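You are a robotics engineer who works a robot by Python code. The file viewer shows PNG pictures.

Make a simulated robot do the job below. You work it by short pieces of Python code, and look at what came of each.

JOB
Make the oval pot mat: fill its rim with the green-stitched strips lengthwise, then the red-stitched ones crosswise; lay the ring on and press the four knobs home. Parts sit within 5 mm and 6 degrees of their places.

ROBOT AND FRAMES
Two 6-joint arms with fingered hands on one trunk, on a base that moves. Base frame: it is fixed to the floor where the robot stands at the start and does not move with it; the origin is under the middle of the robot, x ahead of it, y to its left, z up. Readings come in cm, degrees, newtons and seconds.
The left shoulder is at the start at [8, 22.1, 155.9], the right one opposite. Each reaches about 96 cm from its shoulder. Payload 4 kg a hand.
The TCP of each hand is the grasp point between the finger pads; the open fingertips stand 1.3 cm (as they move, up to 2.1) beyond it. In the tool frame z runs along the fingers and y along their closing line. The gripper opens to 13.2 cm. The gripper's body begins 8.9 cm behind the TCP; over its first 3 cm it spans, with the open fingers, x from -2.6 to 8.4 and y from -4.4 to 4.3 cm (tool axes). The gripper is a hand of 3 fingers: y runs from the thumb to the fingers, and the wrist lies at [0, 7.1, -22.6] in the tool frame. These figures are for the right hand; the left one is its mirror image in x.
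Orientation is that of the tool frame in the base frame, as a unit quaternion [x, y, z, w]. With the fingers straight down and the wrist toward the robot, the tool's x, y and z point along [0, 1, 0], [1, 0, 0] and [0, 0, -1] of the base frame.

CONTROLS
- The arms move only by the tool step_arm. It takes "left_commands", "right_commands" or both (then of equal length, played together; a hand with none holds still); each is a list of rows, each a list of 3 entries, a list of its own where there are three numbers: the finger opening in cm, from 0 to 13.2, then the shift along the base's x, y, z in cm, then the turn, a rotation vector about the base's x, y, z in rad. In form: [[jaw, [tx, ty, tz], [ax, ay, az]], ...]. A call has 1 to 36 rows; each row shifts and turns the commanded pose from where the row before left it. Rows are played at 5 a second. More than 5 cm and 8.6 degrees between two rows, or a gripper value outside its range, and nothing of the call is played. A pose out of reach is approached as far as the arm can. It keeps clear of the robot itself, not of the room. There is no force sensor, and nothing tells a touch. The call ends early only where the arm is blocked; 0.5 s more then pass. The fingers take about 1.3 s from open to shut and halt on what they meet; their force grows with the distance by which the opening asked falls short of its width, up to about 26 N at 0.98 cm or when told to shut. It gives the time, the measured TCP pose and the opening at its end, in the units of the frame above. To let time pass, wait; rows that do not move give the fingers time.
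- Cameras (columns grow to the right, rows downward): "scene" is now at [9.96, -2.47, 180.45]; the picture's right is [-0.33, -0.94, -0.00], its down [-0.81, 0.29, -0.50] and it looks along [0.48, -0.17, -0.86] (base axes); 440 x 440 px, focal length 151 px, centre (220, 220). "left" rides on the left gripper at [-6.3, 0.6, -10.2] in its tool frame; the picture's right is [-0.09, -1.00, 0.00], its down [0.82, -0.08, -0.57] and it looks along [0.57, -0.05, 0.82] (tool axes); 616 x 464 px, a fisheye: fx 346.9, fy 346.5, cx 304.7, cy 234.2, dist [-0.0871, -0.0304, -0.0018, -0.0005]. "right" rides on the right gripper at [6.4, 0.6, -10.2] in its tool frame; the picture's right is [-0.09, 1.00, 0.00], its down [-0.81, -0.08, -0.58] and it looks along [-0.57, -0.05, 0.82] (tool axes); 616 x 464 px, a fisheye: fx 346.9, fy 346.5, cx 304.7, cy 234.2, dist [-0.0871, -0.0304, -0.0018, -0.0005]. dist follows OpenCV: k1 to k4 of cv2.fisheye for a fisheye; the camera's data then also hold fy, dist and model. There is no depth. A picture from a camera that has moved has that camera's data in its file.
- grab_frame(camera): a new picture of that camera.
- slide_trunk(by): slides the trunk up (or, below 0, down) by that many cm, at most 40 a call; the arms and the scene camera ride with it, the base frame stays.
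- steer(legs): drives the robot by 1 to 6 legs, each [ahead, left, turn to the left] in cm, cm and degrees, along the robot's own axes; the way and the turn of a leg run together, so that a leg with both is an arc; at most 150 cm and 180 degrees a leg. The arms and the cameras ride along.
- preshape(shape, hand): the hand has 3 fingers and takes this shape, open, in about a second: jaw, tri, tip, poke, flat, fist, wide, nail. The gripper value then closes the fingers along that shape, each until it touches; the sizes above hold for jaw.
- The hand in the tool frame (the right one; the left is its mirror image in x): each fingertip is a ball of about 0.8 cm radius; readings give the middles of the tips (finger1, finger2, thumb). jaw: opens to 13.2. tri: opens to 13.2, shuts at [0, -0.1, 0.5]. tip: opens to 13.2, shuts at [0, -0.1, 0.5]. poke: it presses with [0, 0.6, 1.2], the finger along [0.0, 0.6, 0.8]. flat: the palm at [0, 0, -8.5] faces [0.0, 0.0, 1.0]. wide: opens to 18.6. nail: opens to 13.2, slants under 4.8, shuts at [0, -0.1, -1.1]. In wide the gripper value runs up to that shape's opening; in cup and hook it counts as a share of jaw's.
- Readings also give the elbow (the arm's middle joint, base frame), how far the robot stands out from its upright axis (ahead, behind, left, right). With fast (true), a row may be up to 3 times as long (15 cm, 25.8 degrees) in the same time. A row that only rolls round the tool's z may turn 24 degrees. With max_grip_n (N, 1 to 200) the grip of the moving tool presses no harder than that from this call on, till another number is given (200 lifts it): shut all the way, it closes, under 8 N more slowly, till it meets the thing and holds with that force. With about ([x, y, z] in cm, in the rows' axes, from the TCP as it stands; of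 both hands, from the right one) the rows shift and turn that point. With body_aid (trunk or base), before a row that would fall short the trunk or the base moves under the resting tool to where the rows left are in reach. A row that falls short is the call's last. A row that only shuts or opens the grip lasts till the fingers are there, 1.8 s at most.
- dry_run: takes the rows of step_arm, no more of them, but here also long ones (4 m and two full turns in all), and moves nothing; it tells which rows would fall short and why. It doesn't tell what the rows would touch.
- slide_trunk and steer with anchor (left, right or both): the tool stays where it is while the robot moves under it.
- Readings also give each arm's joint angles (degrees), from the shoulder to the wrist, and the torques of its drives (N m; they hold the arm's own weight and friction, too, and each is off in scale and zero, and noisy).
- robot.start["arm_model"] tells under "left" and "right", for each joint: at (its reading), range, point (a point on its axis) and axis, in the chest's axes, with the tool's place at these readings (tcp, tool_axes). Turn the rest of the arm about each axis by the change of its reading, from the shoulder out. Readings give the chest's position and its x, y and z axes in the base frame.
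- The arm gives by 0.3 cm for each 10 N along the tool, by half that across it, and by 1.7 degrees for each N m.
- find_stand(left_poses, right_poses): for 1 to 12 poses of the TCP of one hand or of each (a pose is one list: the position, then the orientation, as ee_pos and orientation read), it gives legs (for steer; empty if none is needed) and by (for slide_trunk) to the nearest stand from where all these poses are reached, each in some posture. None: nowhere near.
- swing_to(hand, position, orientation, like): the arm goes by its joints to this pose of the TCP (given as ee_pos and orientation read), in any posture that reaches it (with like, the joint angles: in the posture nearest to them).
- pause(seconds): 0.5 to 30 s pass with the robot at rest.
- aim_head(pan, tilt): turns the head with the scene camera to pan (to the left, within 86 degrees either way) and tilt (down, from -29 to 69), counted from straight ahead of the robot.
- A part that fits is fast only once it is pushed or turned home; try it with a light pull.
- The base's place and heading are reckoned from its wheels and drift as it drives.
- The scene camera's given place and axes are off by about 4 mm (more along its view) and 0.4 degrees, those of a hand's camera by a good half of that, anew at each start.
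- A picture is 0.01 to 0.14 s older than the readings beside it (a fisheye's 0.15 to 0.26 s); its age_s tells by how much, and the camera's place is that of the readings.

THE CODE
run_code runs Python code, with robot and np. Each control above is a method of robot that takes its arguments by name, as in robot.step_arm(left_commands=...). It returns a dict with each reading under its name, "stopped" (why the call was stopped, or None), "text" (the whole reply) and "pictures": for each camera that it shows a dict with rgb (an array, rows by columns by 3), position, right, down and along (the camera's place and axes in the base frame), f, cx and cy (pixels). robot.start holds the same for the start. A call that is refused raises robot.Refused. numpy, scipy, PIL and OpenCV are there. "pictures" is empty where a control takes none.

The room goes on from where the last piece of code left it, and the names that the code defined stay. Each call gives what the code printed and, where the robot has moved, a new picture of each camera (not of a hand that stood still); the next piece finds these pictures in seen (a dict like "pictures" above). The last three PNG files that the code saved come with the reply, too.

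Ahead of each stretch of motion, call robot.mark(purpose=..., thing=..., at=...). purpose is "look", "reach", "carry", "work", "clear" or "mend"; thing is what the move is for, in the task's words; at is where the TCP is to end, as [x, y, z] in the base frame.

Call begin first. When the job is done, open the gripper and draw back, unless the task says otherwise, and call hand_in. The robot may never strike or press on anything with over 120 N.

Request:
begin()

```text
The code runs in /workdir/runs/start0.
time_s: 0.0
left_ee_pos: [60.05, 21.95, 94.16]
left_orientation: [0.708, 0.706, 0.0, -0.002]
left_width: 13.18
left_shape: jaw
left_fingertips: [[-1.2, 7.39, 0.56], [1.17, 7.45, 0.51], [-0.01, -7.47, 0.44]]
left_joint angles: [0.0, 39.1, 0.0, 36.5, 0.0, -115.5, 0.0]
left_joint torques: [-1.05, 21.25, 0.46, 5.41, 0.09, -0.6, -0.04]
left_elbow: [34.72, 22.28, 128.93]
right_ee_pos: [41.71, -65.3, 93.97]
right_orientation: [0.707, 0.707, 0.0, -0.002]
right_width: 13.18
right_shape: jaw
right_fingertips: [[1.24, 7.3, 0.44], [-1.26, 7.48, 0.57], [-0.06, -7.54, 0.38]]
right_joint angles: [46.7, 40.7, 0.0, 33.4, -28.5, -102.2, -45.8]
right_joint torques: [1.26, 16.49, -1.21, 6.3, -0.27, -0.21, 0.02]
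right_elbow: [26.86, -41.81, 130.07]
trunk travel left (down, up): [-81.1, 2.9]
robot x, y, heading: [-0.42, 0.13, -0.1]
stands out: [72.6, 29.0, 29.1, 70.8]
chest position: [0.42, -0.16, 155.87]
chest axes: [[1.0, 0.0, -0.0031], [0.0, 1.0, 0.0012], [0.0031, -0.0012, 1.0]]
head pan, tilt: [-19.3, 59.5]
at 0 s; pictures: scene, right, left
```

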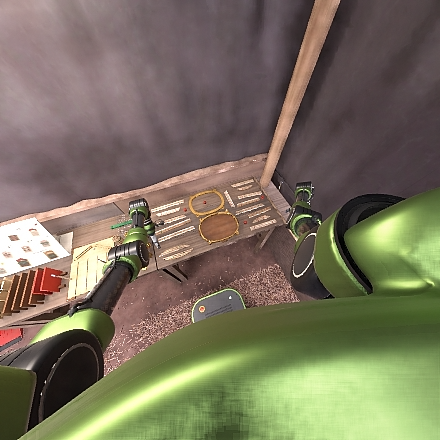

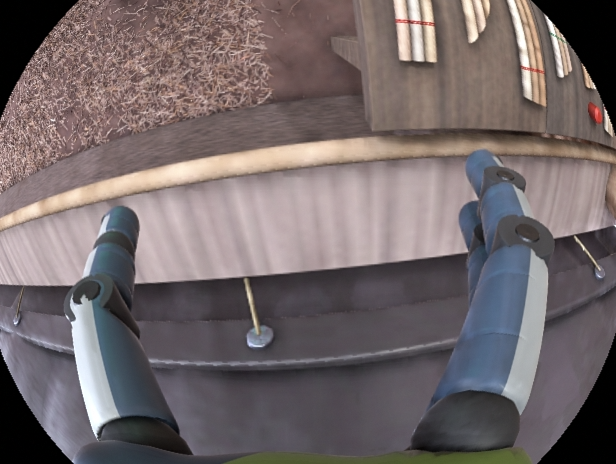

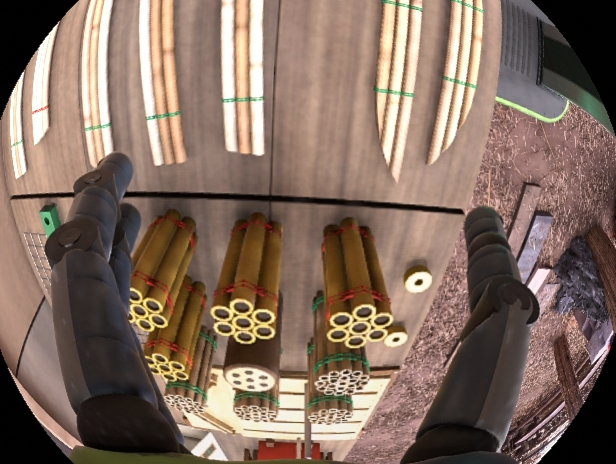

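```python
from PIL import Image
import cv2, json
s=robot.start
print(s.keys())
for k,v in s['pictures'].items():
    print(k,{a:(b if a!='rgb' else b.shape) for a,b in v.items()})
print(s['arm_model'])
im=Image.fromarray(s['pictures']['scene']['rgb'])
im.crop((120,150,320,290)).resize((1400,980),Image.LANCZOS).save('a.png')
Image.fromarray(s['pictures']['left']['rgb']).resize((1232,928),Image.LANCZOS).save('b.png')
Image.fromarray(s['pictures']['right']['rgb']).resize((1232,928),Image.LANCZOS).save('c.png')
```

```text
dict_keys(['stopped', 'text', 'time_s', 'left_ee_pos', 'left_orientation', 'left_width', 'left_shape', 'left_fingertips', 'left_joint angles', 'left_joint torques', 'left_elbow', 'right_ee_pos', 'right_orientation', 'right_width', 'right_shape', 'right_fingertips', 'right_joint angles', 'right_joint torques', 'right_elbow', 'trunk travel left (down, up)', 'robot x, y, heading', 'stands out', 'chest position', 'chest axes', 'head pan, tilt', 'pictures', 'arm_model'])
scene {'position': array([  9.96,  -2.47, 180.45]), 'right': array([-3.312e-01, -9.436e-01, -1.000e-04]), 'down': array([-0.8145,  0.286 , -0.5049]), 'along': array([ 0.4764, -0.1671, -0.8632]), 'f': 151.1, 'cx': 220.0, 'cy': 220.0, 'age_s': 0.08, 'rgb': (440, 440, 3)}
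right {'position': array([ 42.53, -59.  , 104.27]), 'right': array([ 0.9957, -0.0928, -0.0011]), 'down': array([-0.0753, -0.8151,  0.5743]), 'along': array([-0.0542, -0.5718, -0.8186]), 'f': 346.9, 'cx': 304.7, 'cy': 234.2, 'fy': 346.5, 'dist': array([-0.0871, -0.0304, -0.0018, -0.0005]), 'model': 'fisheye', 'age_s': 0.224, 'rgb': (464, 616, 3)}
left {'position': array([ 60.52,  15.56, 104.51]), 'right': array([-9.955e-01, -9.460e-02,  4.000e-04]), 'down': array([-0.0771,  0.8139,  0.576 ]), 'along': array([-0.0548,  0.5733, -0.8175]), 'f': 346.9, 'cx': 304.7, 'cy': 234.2, 'fy': 346.5, 'dist': array([-0.0871, -0.0304, -0.0018, -0.0005]), 'model': 'fisheye', 'age_s': 0.239, 'rgb': (464, 616, 3)}
{'left': {'at': [0.02, 39.05, 0.0, 36.53, -0.01, -115.47, -0.03], 'range': [[-107.0, 107.0], [-66.0, 124.0], [0.0, 0.0], [2.0, 147.0], [-164.0, 164.0], [-115.0, 115.0], [-172.0, 172.0]], 'point': [[7.49, 22.29, 10.37], [7.52, 22.27, 0.01], [14.63, 22.27, -8.7], [34.17, 22.25, -26.64], [43.85, 22.25, -33.01], [66.39, 22.25, -38.73], [61.92, 22.24, -44.11]], 'axis': [[-0.0031, 0.0012, 1.0], [0.0004, -1.0, 0.0012], [0.0, 0.0, 0.0], [0.0004, -1.0, 0.0012], [-0.9693, -0.0001, 0.246], [0.0003, -1.0, 0.001], [0.639, 0.001, 0.7692]], 'slides': [False, False, False, False, False, False, False], 'tcp': [59.43, 22.22, -61.33], 'tool_axes': [[0.0001, 1.0, -0.0014], [1.0, -0.0001, 0.0049], [0.0049, -0.0014, -1.0]]}, 'right': {'at': [46.74, 40.71, 0.0, 33.36, -28.54, -102.23, -45.77], 'range': [[-107.0, 107.0], [-66.0, 124.0], [0.0, 0.0], [2.0, 147.0], [-164.0, 164.0], [-115.0, 115.0], [-172.0, 172.0]], 'point': [[7.49, -21.88, 10.43], [7.52, -21.89, 0.06], [12.57, -27.25, -8.44], [26.33, -41.83, -25.8], [32.85, -48.74, -32.43], [48.19, -65.04, -38.74], [43.72, -65.04, -44.13]], 'axis': [[0.0031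, -0.0012, -1.0], [-0.7282, -0.6853, -0.0014], [0.0, 0.0, 0.0], [-0.7282, -0.6853, -0.0014], [0.6599, -0.7006, -0.2715], [-0.5513, -0.697, 0.4586], [-0.6388, -0.001, -0.7694]], 'slides': [False, False, False, False, False, False, False], 'tcp': [41.24, -65.06, -61.34], 'tool_axes': [[0.0, 1.0, -0.0012], [1.0, 0.0, 0.0053], [0.0053, -0.0012, -1.0]]}}
at 0 s; pictures: a.png, b.png, c.png
```

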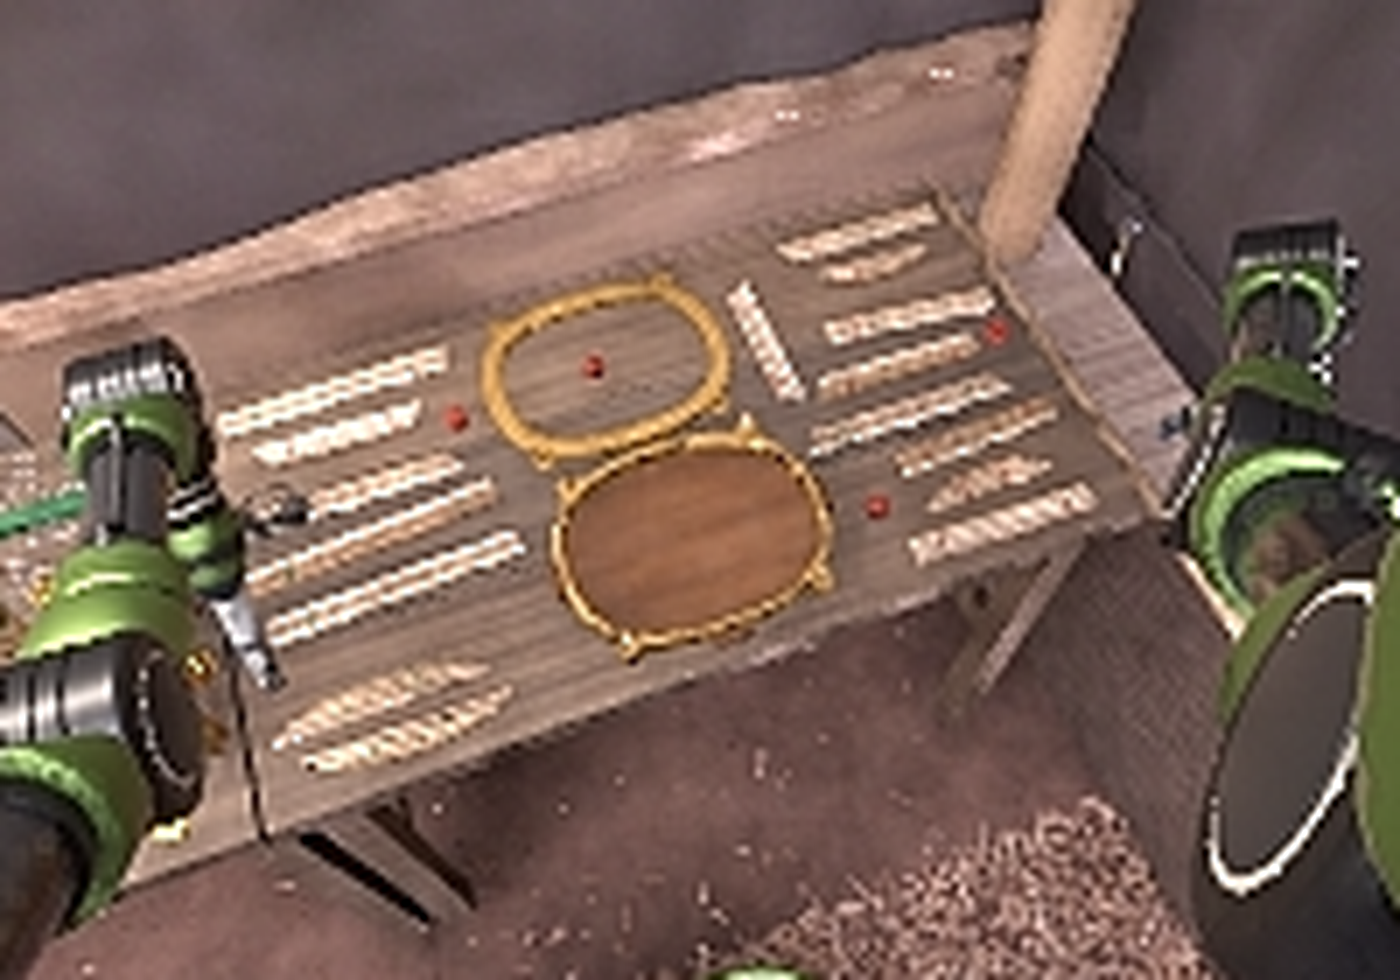

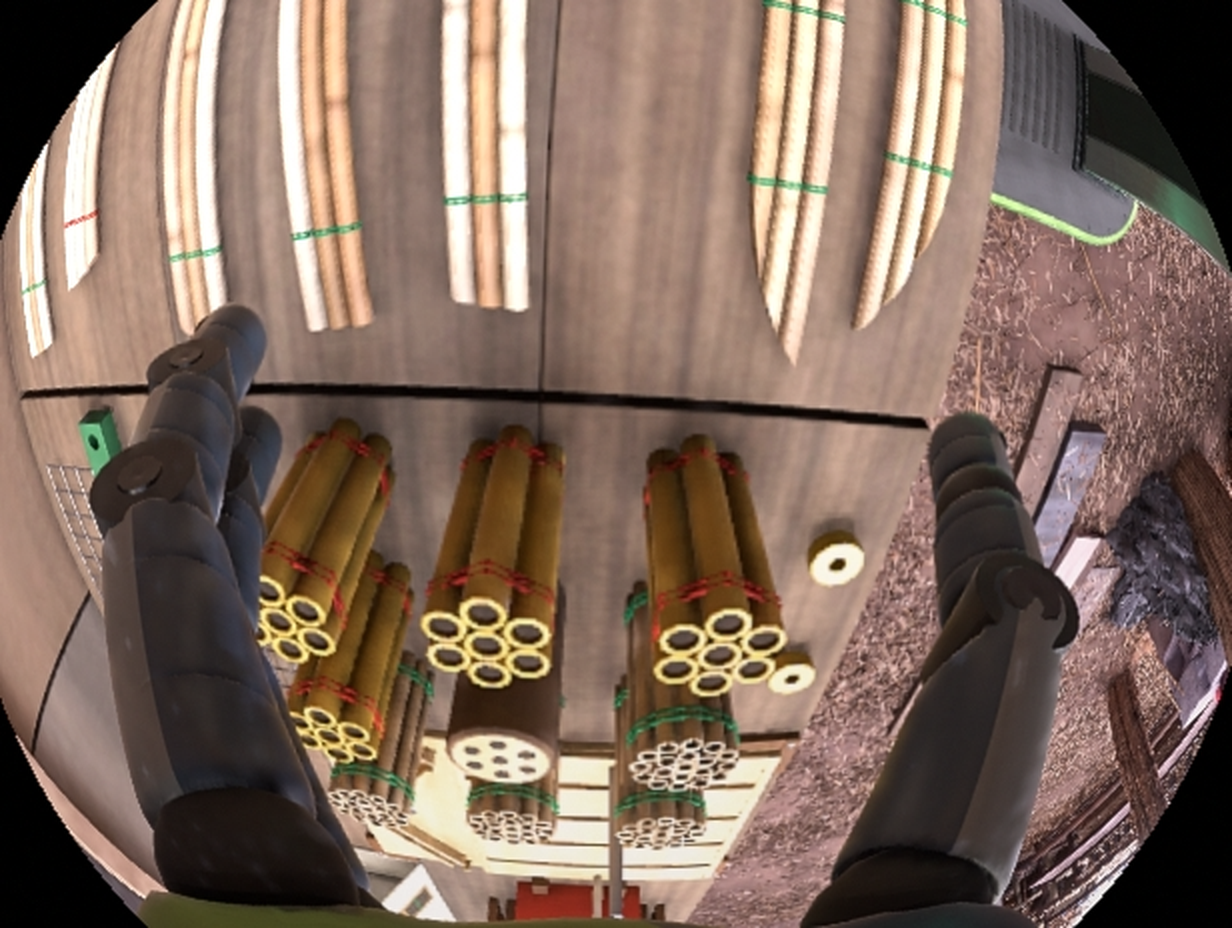

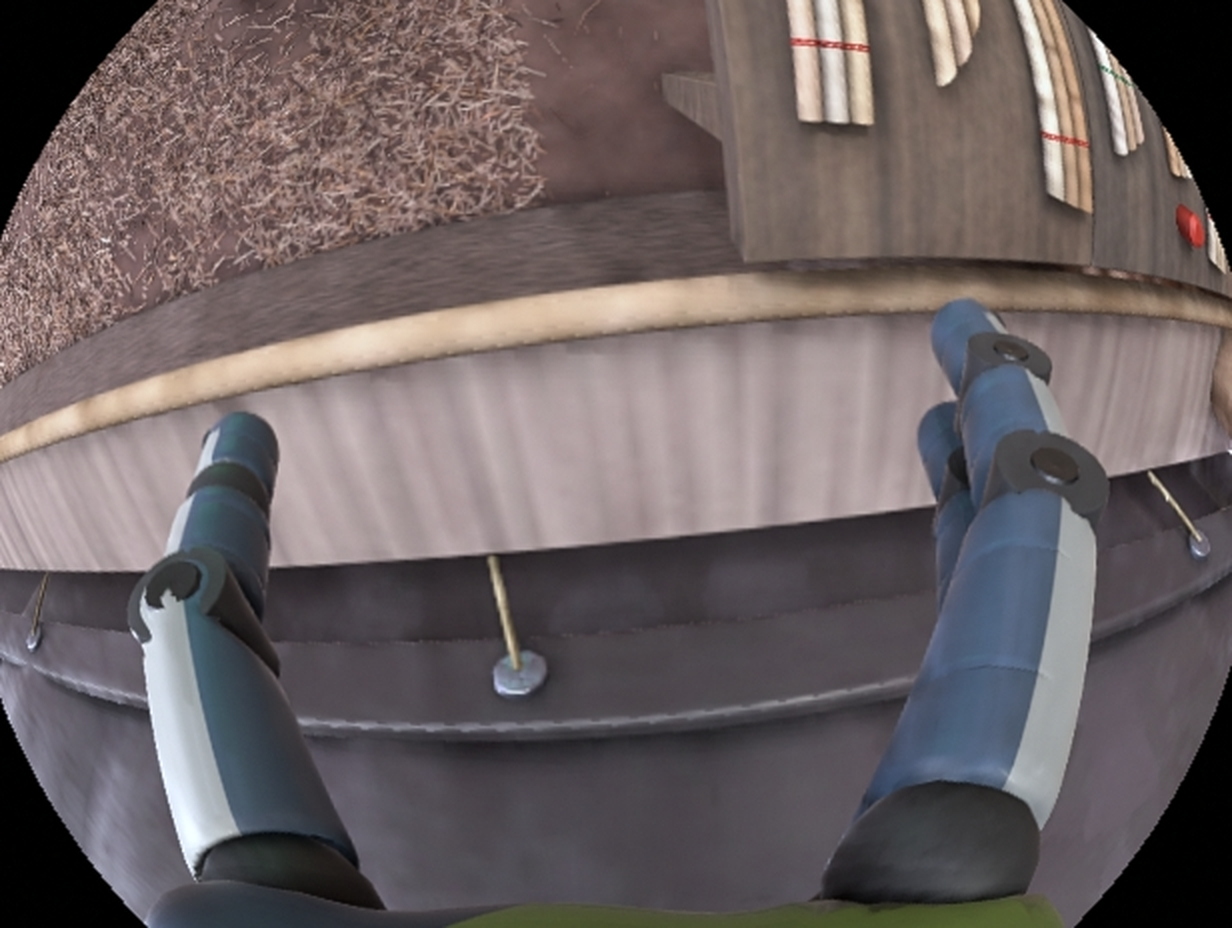

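```python
from scipy.spatial.transform import Rotation as Rot
from PIL import ImageDraw
def Rc(c): 
    return np.array([c['right'],c['down'],c['along']],float)
def proj(c,P):
    P=np.asarray(P,float); q=(P-np.asarray(c['position']))@Rc(c).T
    if 'dist' in c and c.get('model')=='fisheye':
        r=np.hypot(q[...,0],q[...,1]); th=np.arctan2(r,q[...,2]); k=c['dist']
        td=th*(1+k[0]*th**2+k[1]*th**4+k[2]*th**6+k[3]*th**8)
        sc=td/np.maximum(r,1e-9)
        u=c['cx']+c['f']*q[...,0]*sc; v=c['cy']+c['fy']*q[...,1]*sc
        bad=th>1.3
        u=np.where(bad,-1e4,u); v=np.where(bad,-1e4,v)
        return np.stack([u,v],-1)
    return np.stack([c['cx']+c['f']*q[...,0]/q[...,2],c['cy']+c['f']*q[...,1]/q[...,2]],-1)
def ray(c,uv):
    uv=np.asarray(uv,float)
    if 'dist' in c and c.get('model')=='fisheye':
        x=(uv[...,0]-c['cx'])/c['f']; y=(uv[...,1]-c['cy'])/c['fy']; td=np.hypot(x,y); k=c['dist']; th=td.copy()
        for _ in range(30):
            f=th*(1+k[0]*th**2+k[1]*th**4+k[2]*th**6+k[3]*th**8)-td
            df=1+3*k[0]*th**2+5*k[1]*th**4+7*k[2]*th**6+9*k[3]*th**8
            th=th-f/df
        s_=np.sin(th)/np.maximum(td,1e-9)
        d=np.stack([x*s_,y*s_,np.cos(th)],-1)
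    else:
        d=np.stack([(uv[...,0]-c['cx'])/c['f'],(uv[...,1]-c['cy'])/c['f'],np.ones(uv.shape[:-1])],-1)
        d/=np.linalg.norm(d,axis=-1,keepdims=True)
    return d@Rc(c)
def onz(c,uv,z):
    d=ray(c,uv); p=np.asarray(c['position']); t=(z-p[2])/d[...,2]
    return p+d*t[...,None]
def tri(obs):
    A=np.zeros((3,3));b=np.zeros(3)
    for c,uv in obs:
        d=ray(c,uv);M=np.eye(3)-np.outer(d,d);A+=M;b+=M@np.asarray(c['position'])
    P=np.linalg.solve(A,b)
    return P,[np.round(proj(c,P)-uv,1) for c,uv in obs]
def ortho(c,z,x0,x1,y0,y1,ppc=10):
    # picture: up = +x, left = +y
    H=int(round((x1-x0)*ppc));W=int(round((y1-y0)*ppc))
    X=x1-(np.arange(H)+.5)/ppc;Y=y1-(np.arange(W)+.5)/ppc
    P=np.stack([*np.meshgrid(X,Y,indexing='ij'),np.full((H,W),z)],-1)
    uv=proj(c,P).astype(np.float32)
    return cv2.remap(c['rgb'],uv[...,0],uv[...,1],cv2.INTER_CUBIC)
def grid(img,x0,x1,y0,y1,ppc,step=5,lines=True):
    im=Image.fromarray(img).convert('RGB');d=ImageDraw.Draw(im,'RGBA')
    for x in np.arange(np.ceil(x0/step)*step,x1,step):
        v=(x1-x)*ppc; d.line([(0,v),(im.width if lines else 8,v)],fill=(0,255,255,70 if lines else 255)); d.text((2,v-11),'%g'%x,fill=(255,255,0,255))
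    for y in np.arange(np.ceil(y0/step)*step,y1,step):
        u=(y1-y)*ppc; d.line([(u,0),(u,im.height if lines else 8)],fill=(0,255,255,70 if lines else 255)); d.text((u+2,2),'%g'%y,fill=(255,255,0,255))
    return im
def show(c,z,x0,x1,y0,y1,ppc,name,step=5,lines=True):
    grid(ortho(c,z,x0,x1,y0,y1,ppc),x0,x1,y0,y1,ppc,step,lines).save(name)
S0=s['pictures']
def sc(u,v): return np.array([120+(u+.5)/7-.5,150+(v+.5)/7-.5])
print(tri([(S0['scene'],sc(997,329)),(S0['right'],np.array([1189,227])/2)]))
print(tri([(S0['scene'],sc(272,746)),(S0['left'],np.array([793,365])/2)]))
print(tri([(S0['scene'],sc(265,838)),(S0['left'],np.array([928,425])/2)]))
print(tri([(S0['scene'],sc(1092,495)),(S0['right'],np.array([835,123])/2)]))
```

```text
(array([ 75.11142389, -62.84342881,  79.86274996]), [array([-0.2,  0.3]), array([1.4, 2.5])])
(array([52.19785192, 26.55360304, 80.70358574]), [array([-0.1,  0. ]), array([ 0.1, -0.6])])
(array([44.26318575, 28.99062477, 79.37591729]), [array([-0.5,  0. ]), array([ 0.9, -2.9])])
(array([ 50.21540757, -61.37331106,  81.34679872]), [array([0.2, 0.2]), array([ 3. , -0.2])])
at 0 s; pictures: none, as the robot has not moved
```

```python
show(S0['scene'],80,35,100,-75,40,12,'a.png')
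show(S0['left'],80,35,100,0,50,14,'b.png')
show(S0['right'],80,35,100,-75,-45,14,'c.png')
```

```text
at 0 s; pictures: a.png, b.png, c.png
```

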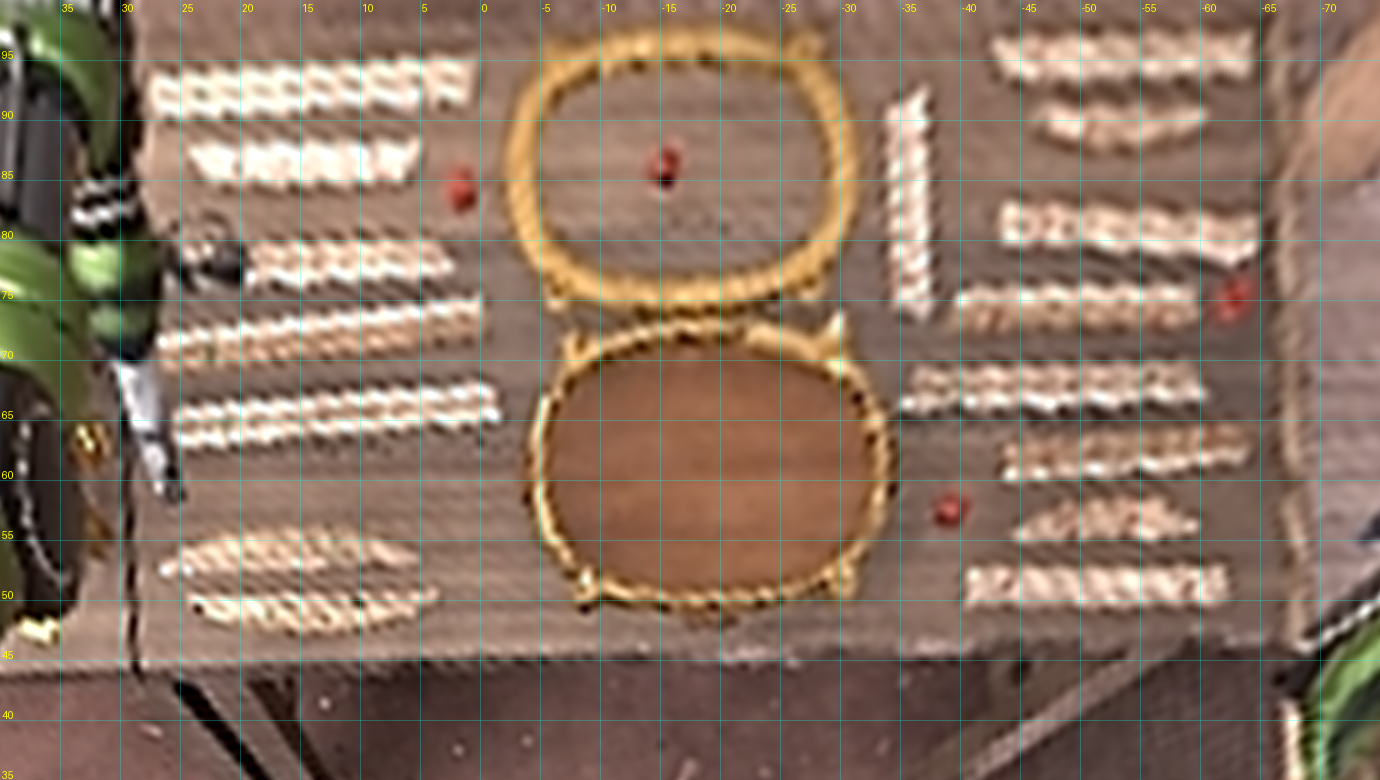

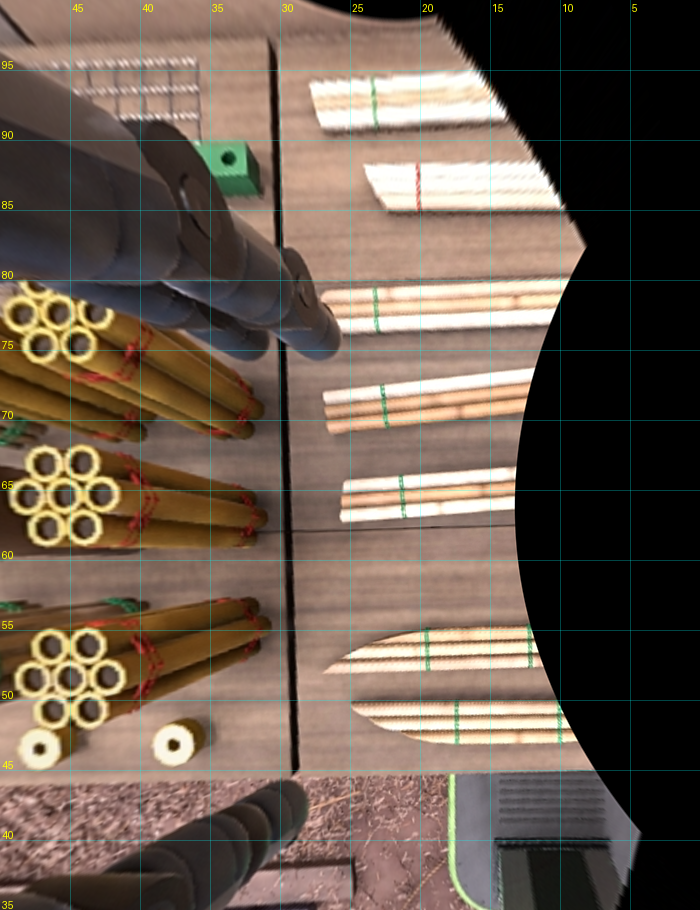

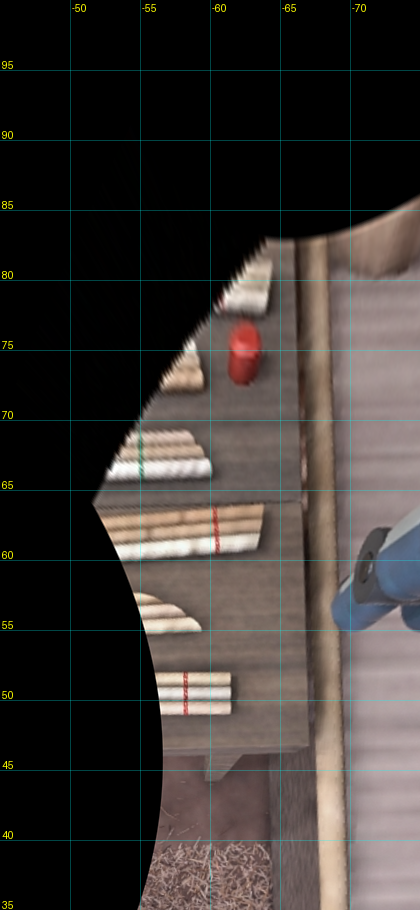

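```python
from scipy.optimize import least_squares
AM=s['arm_model']
def fk(h,q):
    m=AM[h];R=np.eye(3);t=np.zeros(3);pts=[]
    for i in range(7):
        p=np.array(m['point'][i]);pts.append(R@p+t)
        if i==2: continue
        a=np.array(m['axis'][i]);a/=np.linalg.norm(a)
        Ri=Rot.from_rotvec(a*np.radians(q[i]-m['at'][i])).as_matrix()
        t=R@(p-Ri@p)+t;R=R@Ri
    return R@np.array(m['tcp'])+t,R@np.array(m['tool_axes']).T,pts
R0=np.array([[0,1,0],[1,0,0],[0,0,-1.]]).T
def Ryaw(y): return Rot.from_euler('z',y,degrees=True).as_matrix()@R0
def wrap(a): return (a+180)%360-180
def ik_all(h,P,R):
    # P,R in chest frame; analytic, wrist is spherical
    m=AM[h];pt=np.array(m['point']);ax=np.array(m['axis']);at=np.array(m['at'])
    T0=np.array(m['tool_axes']).T
    wl=T0.T@(pt[5]-np.array(m['tcp']))
    W=P+R@wl
    sh=pt[1];l1=np.linalg.norm(pt[3]-sh);l2=np.linalg.norm(pt[5]-pt[3])
    d=W-sh;L=np.linalg.norm(d)
    if L>l1+l2-0.05: return [],L
    az=np.degrees(np.arctan2(d[1],d[0]))
    d0=pt[5]-sh;az0=np.degrees(np.arctan2(d0[1],d0[0]))
    q=at.copy();q[0]=at[0]+(az-az0)*np.sign(ax[0][2])
    def el(v): return np.degrees(np.arctan2(v[2],np.hypot(v[0],v[1])))
    e1_0=el(pt[3]-sh);e2_0=el(pt[5]-pt[3])
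    a=np.degrees(np.arccos(np.clip((l1*l1+L*L-l2*l2)/(2*l1*L),-1,1)));b=np.degrees(np.arccos(np.clip((l2*l2+L*L-l1*l1)/(2*l2*L),-1,1)))
    e1=el(d)-a;e2=el(d)+b
    q[1]=at[1]+e1-e1_0;q[3]=at[3]+(e2-e1)-(e2_0-e1_0)
    _,Rq,_=fk(h,q)
    Rp=Rq@T0.T
    D=Rp.T@R@T0.T   # = R5 R6 R7 about start axes
    a5,a6,a7=[ax[i]/np.linalg.norm(ax[i]) for i in (4,5,6)]
    # undo start q6 so a7 is parallel to a5
    U=Rot.from_rotvec(a6*np.radians(-at[5])).as_matrix()
    a7z=U@a7;sg=np.sign(a7z@a5)
    B=np.array([a5,a6-a5*(a6@a5),np.cross(a5,a6)]);B/=np.linalg.norm(B,axis=1,keepdims=True)
    E=Rot.from_matrix(B@D@U.T@B.T).as_euler('XYX',degrees=True)
    out=[]
    for e in (E,[E[0]+180,-E[1],E[2]+180]):
        qq=q.copy();qq[4]=wrap(at[4]+e[0]);qq[5]=e[1];qq[6]=wrap(at[6]+sg*e[2]);out.append(qq)
    return out,L
def margin(h,q):
    r=np.array(AM[h]['range']);m=np.minimum(q-r[:,0],r[:,1]-q);m[2]=999
    return m.min()
for h in ('left','right'):
    P=np.array(AM[h]['tcp'])+[-3,4,5];R=Ryaw(40)
    so,L=ik_all(h,P,R)
    for q in so:
        p,r,_=fk(h,q);print(h,np.round(q),np.round(p-P,2),np.degrees(Rot.from_matrix(r@R.T).magnitude()).round(2))
def rep(h,P,yaw,st):
    so,L=ik_all(h,np.array(P,float)-np.array(st),Ryaw(yaw))
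    if not so: return None,L
    q=so[0] if so[0][5]<0 else so[1]
    return q,L
for st in [(20,-19,145),(25,-19,140),(28,-19,135),(28,-19,128)]:
  print(st)
  for h,P in [('left',(93,14,81)),('left',(72,14,81)),('left',(49,14,81)),('left',(52,-19,82)),('left',(70,-19,82)),('left',(86,-15,82))]:
    o=''
    for yaw in (0,-90,90,180):
        q,L=rep(h,P,yaw,st)
        o+=' | %4d '%yaw+('far %.0f'%L if q is None else '%s m%.0f'%(np.round(q[[0,1,3,4,5,6]]).astype(int),margin(h,q)))
    print(h,P,o)
```

```text
left [   9.   27.    0.   65. -156.  126. -141.] [-0.   -0.   -0.02] 0.01
left [   9.   27.    0.   65.   24. -126.   39.] [-0.01 -0.01 -0.01] 0.01
right [ 44.  19.   0.  78. 140.  99.  90.] [ 0.02 -0.01  0.  ] 0.01
right [ 44.  19.   0.  78. -40. -99. -90.] [ 0. -0.  0.] 0.0
(20, -19, 145)
left (93, 14, 81)  |    0 far 84 |  -90 far 78 |   90 far 80 |  180 far 72
left (72, 14, 81)  |    0 [  12   25   55   -9 -120  -13] m-5 |  -90 [  5  10  77 -40 -85 -92] m30 |   90 [  22   16   69   37 -100   70] m15 |  180 [ 16   1  88  13 -51 159] m13
left (49, 14, 81)  |    0 [  21  -12  101  -17 -127  -26] m-12 |  -90 [ 10 -25 111 -40 -81 -95] m34 |   90 [  40  -15  105   32 -113   57] m2 |  180 [ 37 -31 115  28 -54 133] m32
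left (52, -19, 82)  |    0 [ -35    1   90   26 -123   43] m-8 |  -90 [ -50    0   91  -29 -121  -48] m-6 |   90 [-32 -14 105  35 -71 116] m42 |  180 [ -52  -15  106  -33  -67 -122] m41
left (70, -19, 82)  |    0 [ -24   28   52   17 -117   27] m-2 |  -90 [ -35   23   61  -33 -106  -59] m9 |   90 [-20  11  78  38 -77 105] m38 |  180 [ -32    6   85  -24  -57 -141] m31
left (86, -15, 82)  |    0 far 79 |  -90 far 75 |   90 [-11  47  19  44 -65  81] m17 |  180 [ -20   29   51  -18  -43 -151] m21
(25, -19, 140)
left (93, 14, 81)  |    0 far 78 |  -90 [  4  42  35 -41 -78 -84] m33 |   90 far 73 |  180 [ 11  27  61  10 -49 165] m7
left (72, 14, 81)  |    0 [  13   15   79  -12 -133  -18] m-18 |  -90 [  5   2  96 -40 -93 -99] m22 |   90 [  24    8   89   39 -111   75] m4 |  180 [ 18  -6 105  13 -61 159] m13
left (49, 14, 81)  |    0 [  25  -19  116  -21 -132  -34] m-17 |  -90 [  13  -33  125  -39  -83 -101] m22 |   90 [  47  -22  117   31 -123   54] m-8 |  180 [ 49 -38 127  32 -64 123] m20
left (52, -19, 82)  |    0 [ -40   -5  105   32 -128   54] m-13 |  -90 [ -56   -5  104  -28 -131  -47] m-16 |   90 [-38 -21 119  32 -73 125] m28 |  180 [ -61  -20  118  -35  -78 -118] m29
left (70, -19, 82)  |    0 [ -27   18   76   22 -129   35] m-14 |  -90 [ -38   15   81  -35 -118  -63] m-3 |   90 [-22   3  96  37 -83 113] m32 |  180 [ -36   -1  101  -24  -68 -141] m31
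left (86, -15, 82)  |    0 far 73 |  -90 [ -25   37   46  -36 -100  -66] m15 |   90 [-12  27  63  39 -82  99] m33 |  180 [ -21   18   76  -16  -58 -154] m18
(28, -19, 135)
left (93, 14, 81)  |    0 far 73 |  -90 [  4  32  61 -40 -90 -95] m25 |   90 [  17   38   51   39 -100   76] m15 |  180 [ 12  21  78   9 -61 166] m6
left (72, 14, 81)  |    0 [  14   11   93  -15 -142  -22] m-27 |  -90 [   6   -2  108  -40  -99 -105] m16 |   90 [  26    4  101   41 -119   80] m-4 |  180 [ 20 -10 116  14 -69 159] m13
left (49, 14, 81)  |    0 [  28  -23  127  -26 -138  -42] m-23 |  -90 [  15  -39  135  -39  -85 -106] m12 |   90 [  53  -24  128   32 -133   53] m-18 |  180 [ 59 -41 136  35 -75 118] m11
left (52, -19, 82)  |    0 [ -43   -8  116   37 -133   63] m-18 |  -90 [ -61   -6  114  -30 -141  -47] m-26 |   90 [-43 -24 129  29 -78 133] m18 |  180 [ -67  -21  127  -36  -89 -118] m20
left (70, -19, 82)  |    0 [ -28   14   90   27 -138   43] m-23 |  -90 [ -40   12   94  -38 -127  -67] m-12 |   90 [-24   0 108  36 -90 120] m25 |  180 [ -39   -3  112  -25  -77 -142] m30
left (86, -15, 82)  |    0 [ -18   38   53   14 -129   23] m-14 |  -90 [ -27   30   66  -38 -112  -73] m3 |   90 [-12  22  80  39 -91 107] m24 |  180 [ -23   14   90  -16  -68 -156] m16
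(28, -19, 128)
left (93, 14, 81)  |    0 [   9   50   41   -8 -130  -12] m-15 |  -90 [   4   33   72  -41  -99 -102] m16 |   90 [  17   37   64   41 -110   84] m5 |  180 [ 12  23  88   8 -72 168] m4
left (72, 14, 81)  |    0 [  14   13  102  -20 -153  -29] m-38 |  -90 [   6    1  117  -42 -108 -113] m7 |   90 [  26    7  110   46 -127   90] m-12 |  180 [ 20  -7 125  13 -81 162] m10
left (49, 14, 81)  |    0 [  28  -20  137  -35 -149  -53] m-34 |  -90 [  15  -37  146  -39  -95 -114] m1 |   90 [  53  -21  138   40 -143   64] m-28 |  180 [ 59 -40 148  33 -85 125] m-1
left (52, -19, 82)  |    0 [ -43   -4  125   47 -142   76] m-27 |  -90 [ -61   -2  123  -40 -151  -60] m-36 |   90 [-43 -20 139  28 -89 140] m8 |  180 [ -67  -17  137  -37  -99 -126] m10
left (70, -19, 82)  |    0 [ -28   17   98   34 -147   52] m-32 |  -90 [ -40   14  102  -44 -136  -77] m-21 |   90 [-24   3 116  37 -99 127] m16 |  180 [ -39    0  120  -24  -88 -147] m25
left (86, -15, 82)  |    0 [ -18   38   64   17 -140   27] m-25 |  -90 [ -27   31   76  -42 -120  -81] m-5 |   90 [-12  24  88  39 -99 114] m16 |  180 [ -23   17   98  -15  -78 -159] m13
at 0 s; pictures: none, as the robot has not moved
```

```python
c=S0['scene']
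for n,p in [('leg L',(468,905)),('leg L2',(425,925)),('leg R',(955,712)),('leg R2',(975,690))]:
    print(n,onz(c,sc(*p),0).round(1))
im=Image.fromarray(c['rgb']).crop((140,215,310,335)).resize((1360,960),Image.BICUBIC)
a=np.array(im).astype(float)/255;Image.fromarray((255*a**0.65).astype(np.uint8)).save('a.png')
def pose(P,yaw): return list(map(float,P))+list(map(float,Rot.from_matrix(Ryaw(yaw)).as_quat()))
r=robot.find_stand(left_poses=[pose((93,14,81),180),pose((49,14,81),180),pose((52,-19,82),180),pose((70,-19,82),180),pose((72,14,81),180)])
print(r)
```

```text
leg L [49.6 23.7  0. ]
leg L2 [48.9 30.9  0. ]
leg R [ 52.6 -64.5   0. ]
leg R2 [ 55.1 -69.7   0. ]
{'stopped': None, 'text': 'legs: [[22.5, 0.0, 0.0], [0.0, 0.0, -15.0]]\nby: -20.0', 'legs': [[22.5, 0.0, 0.0], [0.0, 0.0, -15.0]], 'by': -20.0, 'pictures': {}}
at 0 s; pictures: scene, a.png
```

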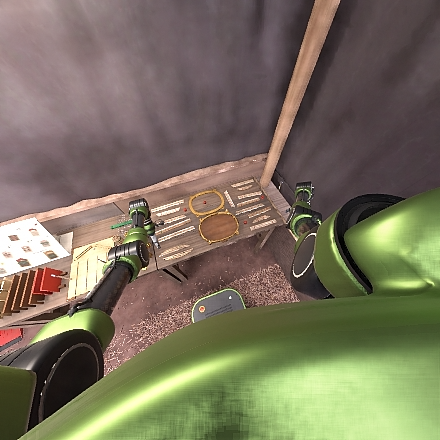

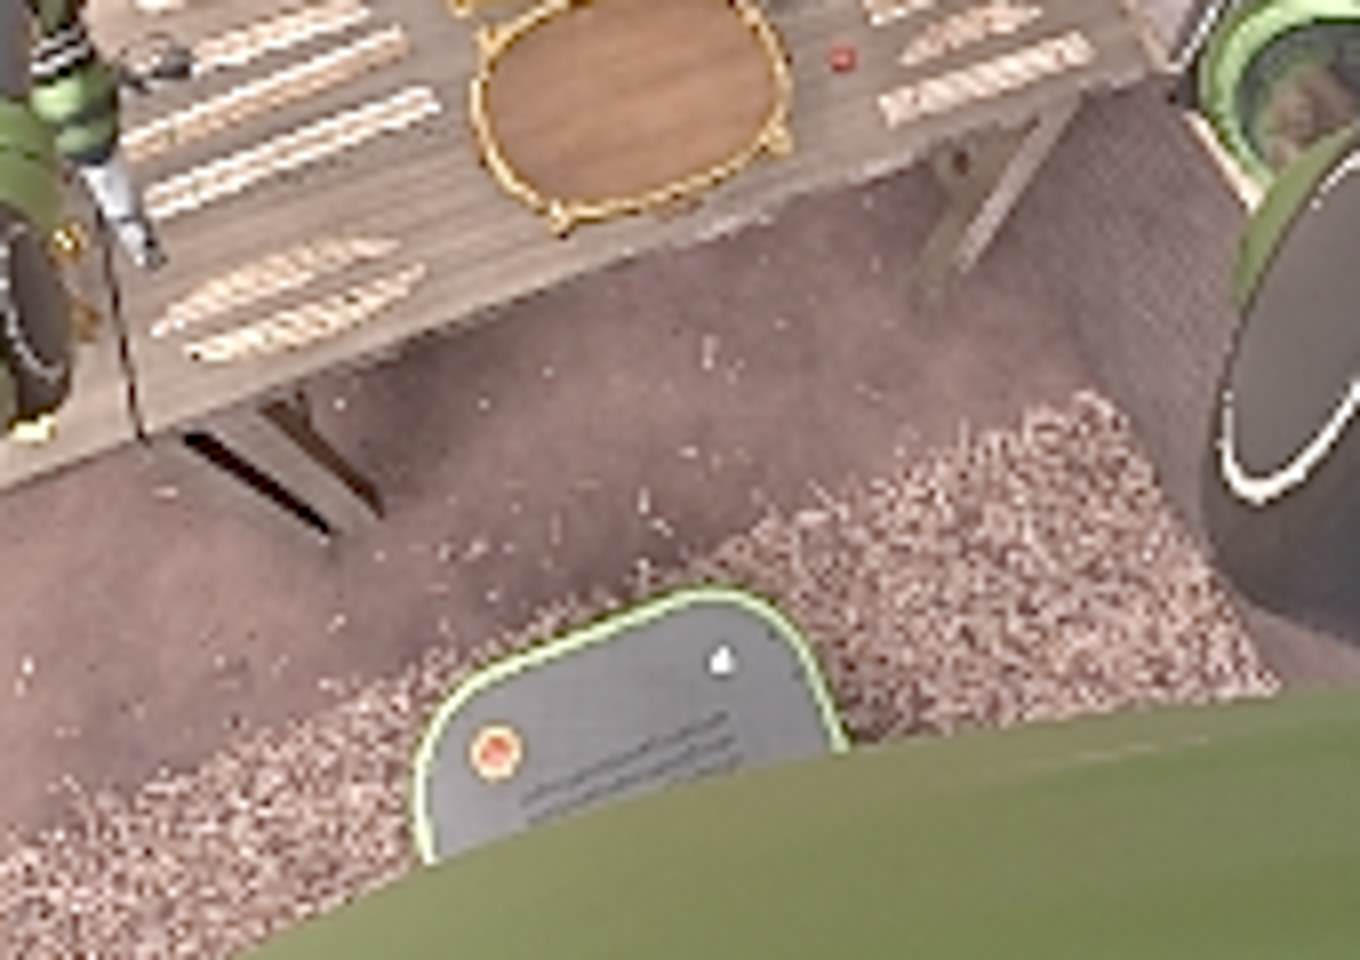

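```python
def sc2(u,v): return np.array([140+(u+.5)/8-.5,215+(v+.5)/8-.5])
for z in (15,25,35):
    print(z,[onz(S0['scene'],sc2(*p),z)[:2].round(1) for p in [(500,668),(660,598),(420,800),(835,720)]], [onz(S0['left'],np.array(p)/2,z)[:2].round(1) for p in [(1000,200),(1070,235),(1135,208)]])
print([onz(S0['scene'],sc2(*p),0)[:2].round(1) for p in [(383,512),(352,545),(330,535),(300,550)]])
def chest_rep(h,P,yaw,st):
    x,y,z,th=st;Rz=Rot.from_euler('z',th,degrees=True).as_matrix()
    so,L=ik_all(h,Rz.T@(np.array(P,float)-[x,y,z]),Ryaw(yaw-th))
    if not so: return None,L
    return (so[0] if so[0][5]<0 else so[1]),L
def tab(st,lst):
    print(st)
    for h,P,yaw in lst:
        q,L=chest_rep(h,P,yaw,st)
        print('  ',h,P,yaw,'far %.1f'%L if q is None else '%s L%.1f m%.0f'%(np.round(q[[0,1,3,4,5,6]]).astype(int),L,margin(h,q)))
G=[('left',(93,14,81),183),('left',(78,14.5,81),182),('left',(49,14,81),180),('left',(52,-19,82),181),('left',(70,-19,82),181),('left',(70,-19,92),181),('left',(67.5,-47.5,81),181),
   ('right',(67.5,-47.5,81),181),('right',(67,-19,82),181),('right',(67,-21,82),181)]
for st in [(15,7,132,0),(15,4,132,-15),(14,-2,132,-30),(14,10,130,0)]: tab(st,G)
```

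```text
15 [array([23.9, 11.2]), array([24.8, -9.8]), array([13.9, 23.7]), array([  5.4, -25.1])] [array([ 0.6, 23.5]), array([-16.3,  24.5]), array([-34.1,  12.4])]
25 [array([23.1, 10.3]), array([23.9, -9.4]), array([13.6, 22.1]), array([  5.6, -23.7])] [array([ 7.3, 22.6]), array([-7.8, 23.5]), array([-23.5,  12.7])]
35 [array([22.2,  9.5]), array([23., -9.]), array([13.4, 20.5]), array([  5.9, -22.3])] [array([14. , 21.7]), array([ 0.8, 22.5]), array([-12.9,  13.1])]
[array([49.5, 22.6]), array([46.7, 27.7]), array([49. , 30.3]), array([48.4, 34.6])]
(15, 7, 132, 0)
   left (93, 14, 81) 183 [ -14   52   30  -15  -44 -156] L71.2 m16
   left (78, 14.5, 81) 182 [ -17   20   85  -13  -67 -160] L58.1 m12
   left (49, 14, 81) 180 [ -38  -19  129  -24  -78 -144] L37.7 m18
   left (52, -19, 82) 181 [ -65   25   80  -36  -87 -118] L60.0 m28
   left (70, -19, 82) 181 [ -50   44   47  -33  -67 -122] L68.8 m45
   left (70, -19, 92) 181 [ -50   45   62  -30  -81 -131] L65.4 m34
   left (67.5, -47.5, 81) 181 far 90.3
   right (67.5, -47.5, 81) 181 [ 41  19  86  26 -75 138] L57.6 m34
   right (67, -19, 82) 181 [  6   1 112   5 -73 173] L46.6 m-1
   right (67, -21, 82) 181 [  9   2 111   7 -74 170] L46.8 m2
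(15, 4, 132, -15)
   left (93, 14, 81) 183 [   5   34   62  -10  -58 -165] L65.3 m7
   left (78, 14.5, 81) 182 [   3   10   99  -10  -71 -166] L52.3 m6
   left (49, 14, 81) 180 [ -19  -33  138  -23  -72 -145] L33.1 m9
   left (52, -19, 82) 181 [ -53   13   96  -37  -93 -118] L53.5 m22
   left (70, -19, 82) 181 [ -36   28   75  -31  -77 -128] L61.6 m38
   left (70, -19, 92) 181 [ -36   32   86  -30  -90 -136] L57.8 m25
   left (67.5, -47.5, 81) 181 far 83.2
   right (67.5, -47.5, 81) 181 [ 18  23  81  22 -71 145] L59.6 m27
   right (67, -19, 82) 181 [-15  10 101   1 -71 179] L51.3 m-7
   right (67, -21, 82) 181 [-12  10 101   3 -71 176] L51.4 m-4
(14, -2, 132, -30)
   left (93, 14, 81) 183 [  30   26   76   -2  -62 -177] L61.3 m-5
   left (78, 14.5, 81) 182 [  31    3  108   -1  -71 -179] L48.5 m-7
   left (49, 14, 81) 180 [ 33 -46 143   2 -57 177] L30.2 m-5
   left (52, -19, 82) 181 [ -38   -2  116  -37  -95 -121] L44.7 m20
   left (70, -19, 82) 181 [ -16   12   98  -28  -82 -136] L52.9 m33
   left (70, -19, 92) 181 [ -16   18  108  -28  -96 -143] L48.5 m19
   left (67.5, -47.5, 81) 181 far 73.3
   right (67.5, -47.5, 81) 181 [ -6  29  72  18 -64 152] L62.6 m20
   right (67, -19, 82) 181 [ -36   21   86   -4  -67 -174] L57.7 m-2
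   right (67, -21, 82) 181 [ -34   20   86   -2  -67 -177] L57.5 m-5
(14, 10, 130, 0)
   left (93, 14, 81) 183 far 72.1
   left (78, 14.5, 81) 182 [ -20   24   83  -15  -70 -158] L58.9 m14
   left (49, 14, 81) 180 [ -42  -14  129  -25  -83 -142] L38.1 m18
   left (52, -19, 82) 181 [ -65   31   74  -36  -87 -117] L61.9 m28
   left (70, -19, 82) 181 [ -51   52   34  -34  -64 -119] L70.7 m32
   left (70, -19, 92) 181 [ -51   52   52  -31  -79 -129] L67.8 m36
   left (67.5, -47.5, 81) 181 far 92.7
   right (67.5, -47.5, 81) 181 [ 43  24  82  27 -77 137] L59.1 m35
   right (67, -19, 82) 181 [ 11   4 112   8 -77 169] L46.7 m3
   right (67, -21, 82) 181 [ 14   5 111  10 -77 167] L47.0 m5
at 0 s; pictures: none, as the robot has not moved
```

```python
ST={'r':s}
CMD={h:[np.array(s[h+'_ee_pos'],float),Rot.from_quat(s[h+'_orientation']).as_matrix(),13.2] for h in ('left','right')}
def meas(h,r=None):
    r=r or ST['r'];return np.array(r[h+'_ee_pos'],float),Rot.from_quat(r[h+'_orientation']).as_matrix()
def yawof(R): return np.degrees(np.arctan2(R[1,1],R[0,1]))
def tiltof(R): return np.degrees(R[:2,2])
def chest(r=None):
    r=r or ST['r'];return np.array(r['chest position'],float),np.array(r['chest axes'],float).T
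def stat(r=None):
    r=r or ST['r']
    for h in ('left','right'):
        p,R=meas(h,r);print(h,p,'yaw %.1f'%yawof(R),'tilt',tiltof(R).round(1),'w',r[h+'_width'],'q',r[h+'_joint angles'])
    print('t',r['time_s'],'chest',r['chest position'],'base',r['robot x, y, heading'],'stopped',r['stopped'])
def sync():
    for h in ('left','right'):
        CMD[h][0],CMD[h][1]=meas(h)
def ease(n):
    t=np.arange(1,n+1)/n
    return t*t*(3-2*t)*0.6+t*0.4
def jposes(h,P,R,n,jaw=None,q1=None):
    cp,cR=chest();q0=np.array(ST['r'][h+'_joint angles'],float)
    so,L=ik_all(h,cR.T@(np.array(P,float)-cp),cR.T@R);q1=so[0] if so[0][5]<0 else so[1]
    print(h,'q',q0,'->',q1.round())
    def w(q):
        p,r,_=fk(h,q);return cp+cR@p,cR@Rot.from_matrix(r).as_matrix()
    p0,r0=w(q0);p1,r1=w(q1)
    e0=CMD[h][0]-p0;e1=np.array(P)-p1;g0=Rot.from_matrix(CMD[h][1]@r0.T).as_rotvec();g1=Rot.from_matrix(R@r1.T).as_rotvec()
    out=[];j0=CMD[h][2];j1=j0 if jaw is None else jaw
    for t in ease(n):
        p,r=w(q0+(q1-q0)*t)
        out.append((p+e0*(1-t)+e1*t,Rot.from_rotvec(g0*(1-t)+g1*t).as_matrix()@r,j0+(j1-j0)*t))
    return out
def torows(h,poses):
    p,R,_=CMD[h];rows=[]
    for P,Q,j in poses:
        rows.append([float(j),[float(v) for v in P-p],[float(v) for v in Rot.from_matrix(Q@R.T).as_rotvec()]]);p,R=P,Q
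    return rows
def rowmax(rows): return max(np.linalg.norm(r[1]) for r in rows).round(2),np.degrees(max(np.linalg.norm(r[2]) for r in rows)).round(2)
def play(left=None,right=None,dry=False,**kw):
    ps={h:list(p) for h,p in (('left',left),('right',right)) if p}
    n=max(len(p) for p in ps.values())
    for h in ps: ps[h]+= [ps[h][-1]]*(n-len(ps[h]))
    r=None
    for i in range(0,n,36):
        a={h+'_commands':torows(h,ps[h][i:i+36]) for h in ps}
        if dry:
            print([rowmax(v) for v in a.values()]);print(robot.dry_run(**a)['text']);return
        r=robot.step_arm(**a,**kw);ST['r']=r
        for h in ps: CMD[h]=list(ps[h][i:i+36][-1])
        if r['stopped']:
            print('STOPPED',r['stopped']);print(r['text']);break
    return r
pl=jposes('left',(44,12,102),Ryaw(180),30);pr=jposes('right',(50,-59,102),Ryaw(180),30)
print(np.array([np.r_[p[0],tiltof(p[1]),q[0],tiltof(q[1])] for p,q in zip(pl,pr)])[::3].round(1))
play(pl,pr,dry=True)
```

```text
left q [   0.    39.1    0.    36.5    0.  -115.5    0. ] -> [ -19.  -11.    0.  117.  -13.  -69. -160.]
right q [  46.7   40.7    0.    33.4  -28.5 -102.2  -45.8] -> [ 47.  20.   0.  80.  29. -73. 132.]
[[ 60.2  21.4  93.9   1.   -1.2  42.1 -65.7  93.9   1.   -1.5]
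 [ 60.9  18.9  93.3   5.2  -7.4  43.9 -67.3  93.9   5.4  -9. ]
 [ 60.9  15.5  92.9   8.5 -15.8  45.7 -69.3  94.5   8.8 -18.8]
 [ 59.7  11.9  93.2   8.4 -24.3  46.8 -71.2  95.8   8.9 -28.4]
 [ 57.1   8.9  93.9   4.4 -30.2  47.  -72.1  97.2   4.6 -35. ]
 [ 53.5   7.3  94.9  -2.  -31.2  46.6 -71.6  98.4  -2.1 -36.2]
 [ 49.9   7.2  96.   -7.2 -26.9  46.3 -69.6  99.1  -7.7 -31.6]
 [ 47.    8.2  97.4  -8.8 -19.1  46.8 -66.5  99.6  -9.3 -22.8]
 [ 45.2   9.8  99.2  -6.6 -10.4  47.9 -63.2 100.4  -6.9 -12.7]
 [ 44.3  11.3 101.   -2.5  -3.2  49.3 -60.3 101.4  -2.5  -4. ]]
[(np.float64(1.38), np.float64(8.36)), (np.float64(1.22), np.float64(8.52))]
every row is in reach
left fingertips at the last pose, as now bent (base frame): [[36.4, 13.3, 101.7], [36.4, 10.9, 101.7], [51.3, 12.2, 101.7]]
right fingertips at the last pose, as now bent (base frame): [[42.6, -60.1, 101.8], [42.6, -57.7, 101.8], [57.5, -58.9, 101.9]]
at 0 s; pictures: scene
```

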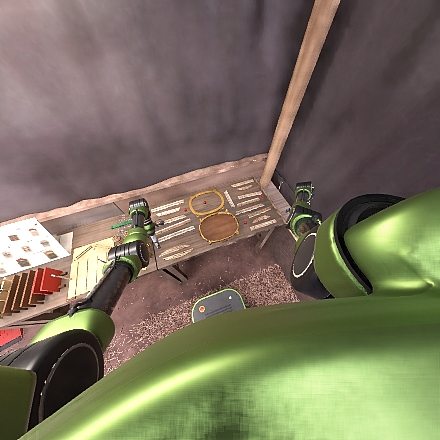

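```python
def line(h,P,yaw,n,jaw=None,bow=(0,0,0),start=None,dyaw=None,tb=(0,0)):
    p0,r0,j0=start or CMD[h];P=np.array(P,float);j1=j0 if jaw is None else jaw
    y0=yawof(r0);dy=wrap(yaw-y0) if dyaw is None else dyaw
    g0=Rot.from_matrix(r0@Ryaw(y0).T).as_rotvec();out=[]
    for t in ease(n):
        b=4*t*(1-t)
        out.append((p0+(P-p0)*t+b*np.array(bow),Rot.from_rotvec(g0*(1-t)+b*np.radians([tb[0],tb[1],0])).as_matrix()@Ryaw(y0+dy*t),j0+(j1-j0)*t))
    return out
def qs(h,poses):
    cp,cR=chest();o=[]
    for P,R,j in poses:
        so,L=ik_all(h,cR.T@(P-cp),cR.T@R)
        o.append(np.r_[so[0] if so[0][5]<0 else so[1],L] if so else np.r_[[999]*7,L])
    return np.array(o)
pl=line('left',(44,12,102),180,30,dyaw=-180-yawof(CMD['left'][1]),bow=(3,0,-2));pr=line('right',(50,-59,102),180,30,dyaw=-180-yawof(CMD['right'][1]),bow=(-1,1,-1.5))
print(qs('left',pl)[::2].round());print(qs('right',pr)[::2].round())
play(pl,pr,dry=True)
```

```text
[[  -1.   41.    0.   32.   -2. -114.   -2.   71.]
 [  -2.   40.    0.   35.   -6. -114.   -9.   71.]
 [  -4.   38.    0.   38.  -12. -115.  -18.   70.]
 [  -6.   35.    0.   44.  -18. -115.  -28.   69.]
 [  -8.   31.    0.   51.  -25. -114.  -41.   68.]
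 [ -10.   27.    0.   59.  -32. -111.  -54.   66.]
 [ -12.   22.    0.   67.  -36. -107.  -67.   64.]
 [ -15.   17.    0.   76.  -39. -101.  -80.   61.]
 [ -16.   11.    0.   84.  -40.  -95.  -93.   58.]
 [ -18.    7.    0.   92.  -39.  -88. -105.   55.]
 [ -19.    2.    0.   99.  -36.  -82. -117.   53.]
 [ -19.   -2.    0.  105.  -31.  -77. -129.   50.]
 [ -19.   -5.    0.  110.  -25.  -73. -140.   48.]
 [ -19.   -8.    0.  113.  -20.  -70. -150.   46.]
 [ -19.  -10.    0.  116.  -15.  -69. -157.   44.]]
[[  47.   44.    0.   26.  -27. -101.  -42.   72.]
 [  47.   46.    0.   22.  -23. -101.  -35.   72.]
 [ 999.  999.  999.  999.  999.  999.  999.   72.]
 [ 999.  999.  999.  999.  999.  999.  999.   72.]
 [ 999.  999.  999.  999.  999.  999.  999.   72.]
 [  50.   47.    0.   24.    7. -110.   10.   72.]
 [  51.   42.    0.   33.   16. -112.   25.   71.]
 [  51.   38.    0.   42.   26. -111.   41.   70.]
 [  52.   34.    0.   50.   33. -108.   57.   68.]
 [  52.   30.    0.   58.   38. -102.   72.   66.]
 [  51.   27.    0.   64.   40.  -95.   86.   65.]
 [  50.   25.    0.   70.   40.  -88.   99.   63.]
 [  49.   23.    0.   74.   37.  -82.  110.   62.]
 [  48.   21.    0.   77.   34.  -77.  121.   61.]
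 [  47.   21.    0.   80.   31.  -74.  129.   60.]]
[(np.float64(1.04), np.float64(7.78)), (np.float64(0.61), np.float64(7.79))]
every row is in reach
left fingertips at the last pose, as now bent (base frame): [[36.4, 13.3, 101.7], [36.4, 10.9, 101.7], [51.3, 12.2, 101.7]]
right fingertips at the last pose, as now bent (base frame): [[42.6, -60.1, 101.8], [42.6, -57.7, 101.8], [57.5, -58.9, 101.9]]
at 0 s; pictures: scene
```

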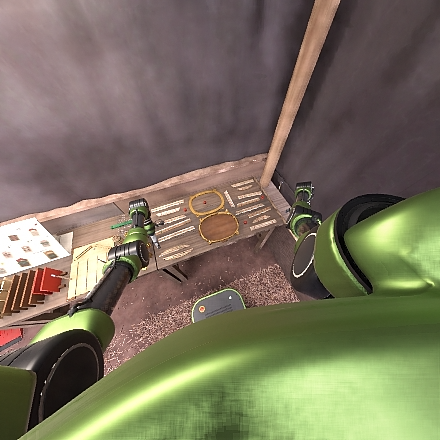

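```python
PICS={}
def keep(tag,r=None,cams=('left','right')):
    for cam in cams:
        g=robot.grab_frame(camera=cam)
        c=dict(g['pictures'][cam])
        rr=g if (cam+'_ee_pos') in g else ST['r']
        if cam!='scene':
            c['tcp'],c['R']=meas(cam,rr);c['tips']=rr[cam+'_fingertips'];c['width']=rr[cam+'_width']
        c['cam']=cam;PICS[tag+'_'+cam[0]]=c
pl=line('left',(44,12,102),180,30,dyaw=-180-yawof(CMD['left'][1]),bow=(3,0,-1),tb=(0,-6));pr=line('right',(50,-59,102),180,30,dyaw=-180-yawof(CMD['right'][1]),bow=(-1,1,-1),tb=(-4,-4))
robot.mark(purpose='reach',thing='green-stitched strips',at=[44,12,102])
play(pl,pr);stat()
keep('a')
robot.mark(purpose='reach',thing='green-stitched strips',at=[60,20,102])
ST['r']=robot.steer(legs=[[16,8,0]]);stat()
keep('b')
```

```text
left [60.02 21.66 94.32] yaw -6.3 tilt [ 0.6 -0.1] w 13.18 q [-1.0, 38.0, 0.0, 38.5, -3.6, -115.7, -5.7]
right [ 41.85 -64.52  94.58] yaw -10.1 tilt [ 0.6 -1. ] w 13.18 q [47.0, 39.6, 0.0, 36.4, -23.8, -107.1, -37.4]
t 2.0 chest [0.41, -0.15, 155.87] base [-0.42, 0.13, -0.1] stopped None
left [76.06 29.41 94.3 ] yaw -6.3 tilt [0.7 0. ] w 13.18 q [-1.1, 37.6, 0.0, 39.3, -3.7, -115.9, -5.6]
right [ 57.91 -56.85  94.52] yaw -10.1 tilt [ 0.7 -0.8] w 13.18 q [47.0, 39.6, 0.0, 36.3, -23.8, -107.1, -37.4]
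t 4.5 chest [16.62, 7.6, 155.86] base [16.02, 8.32, -0.0] stopped None
at 4 s; pictures: scene, right, left
```

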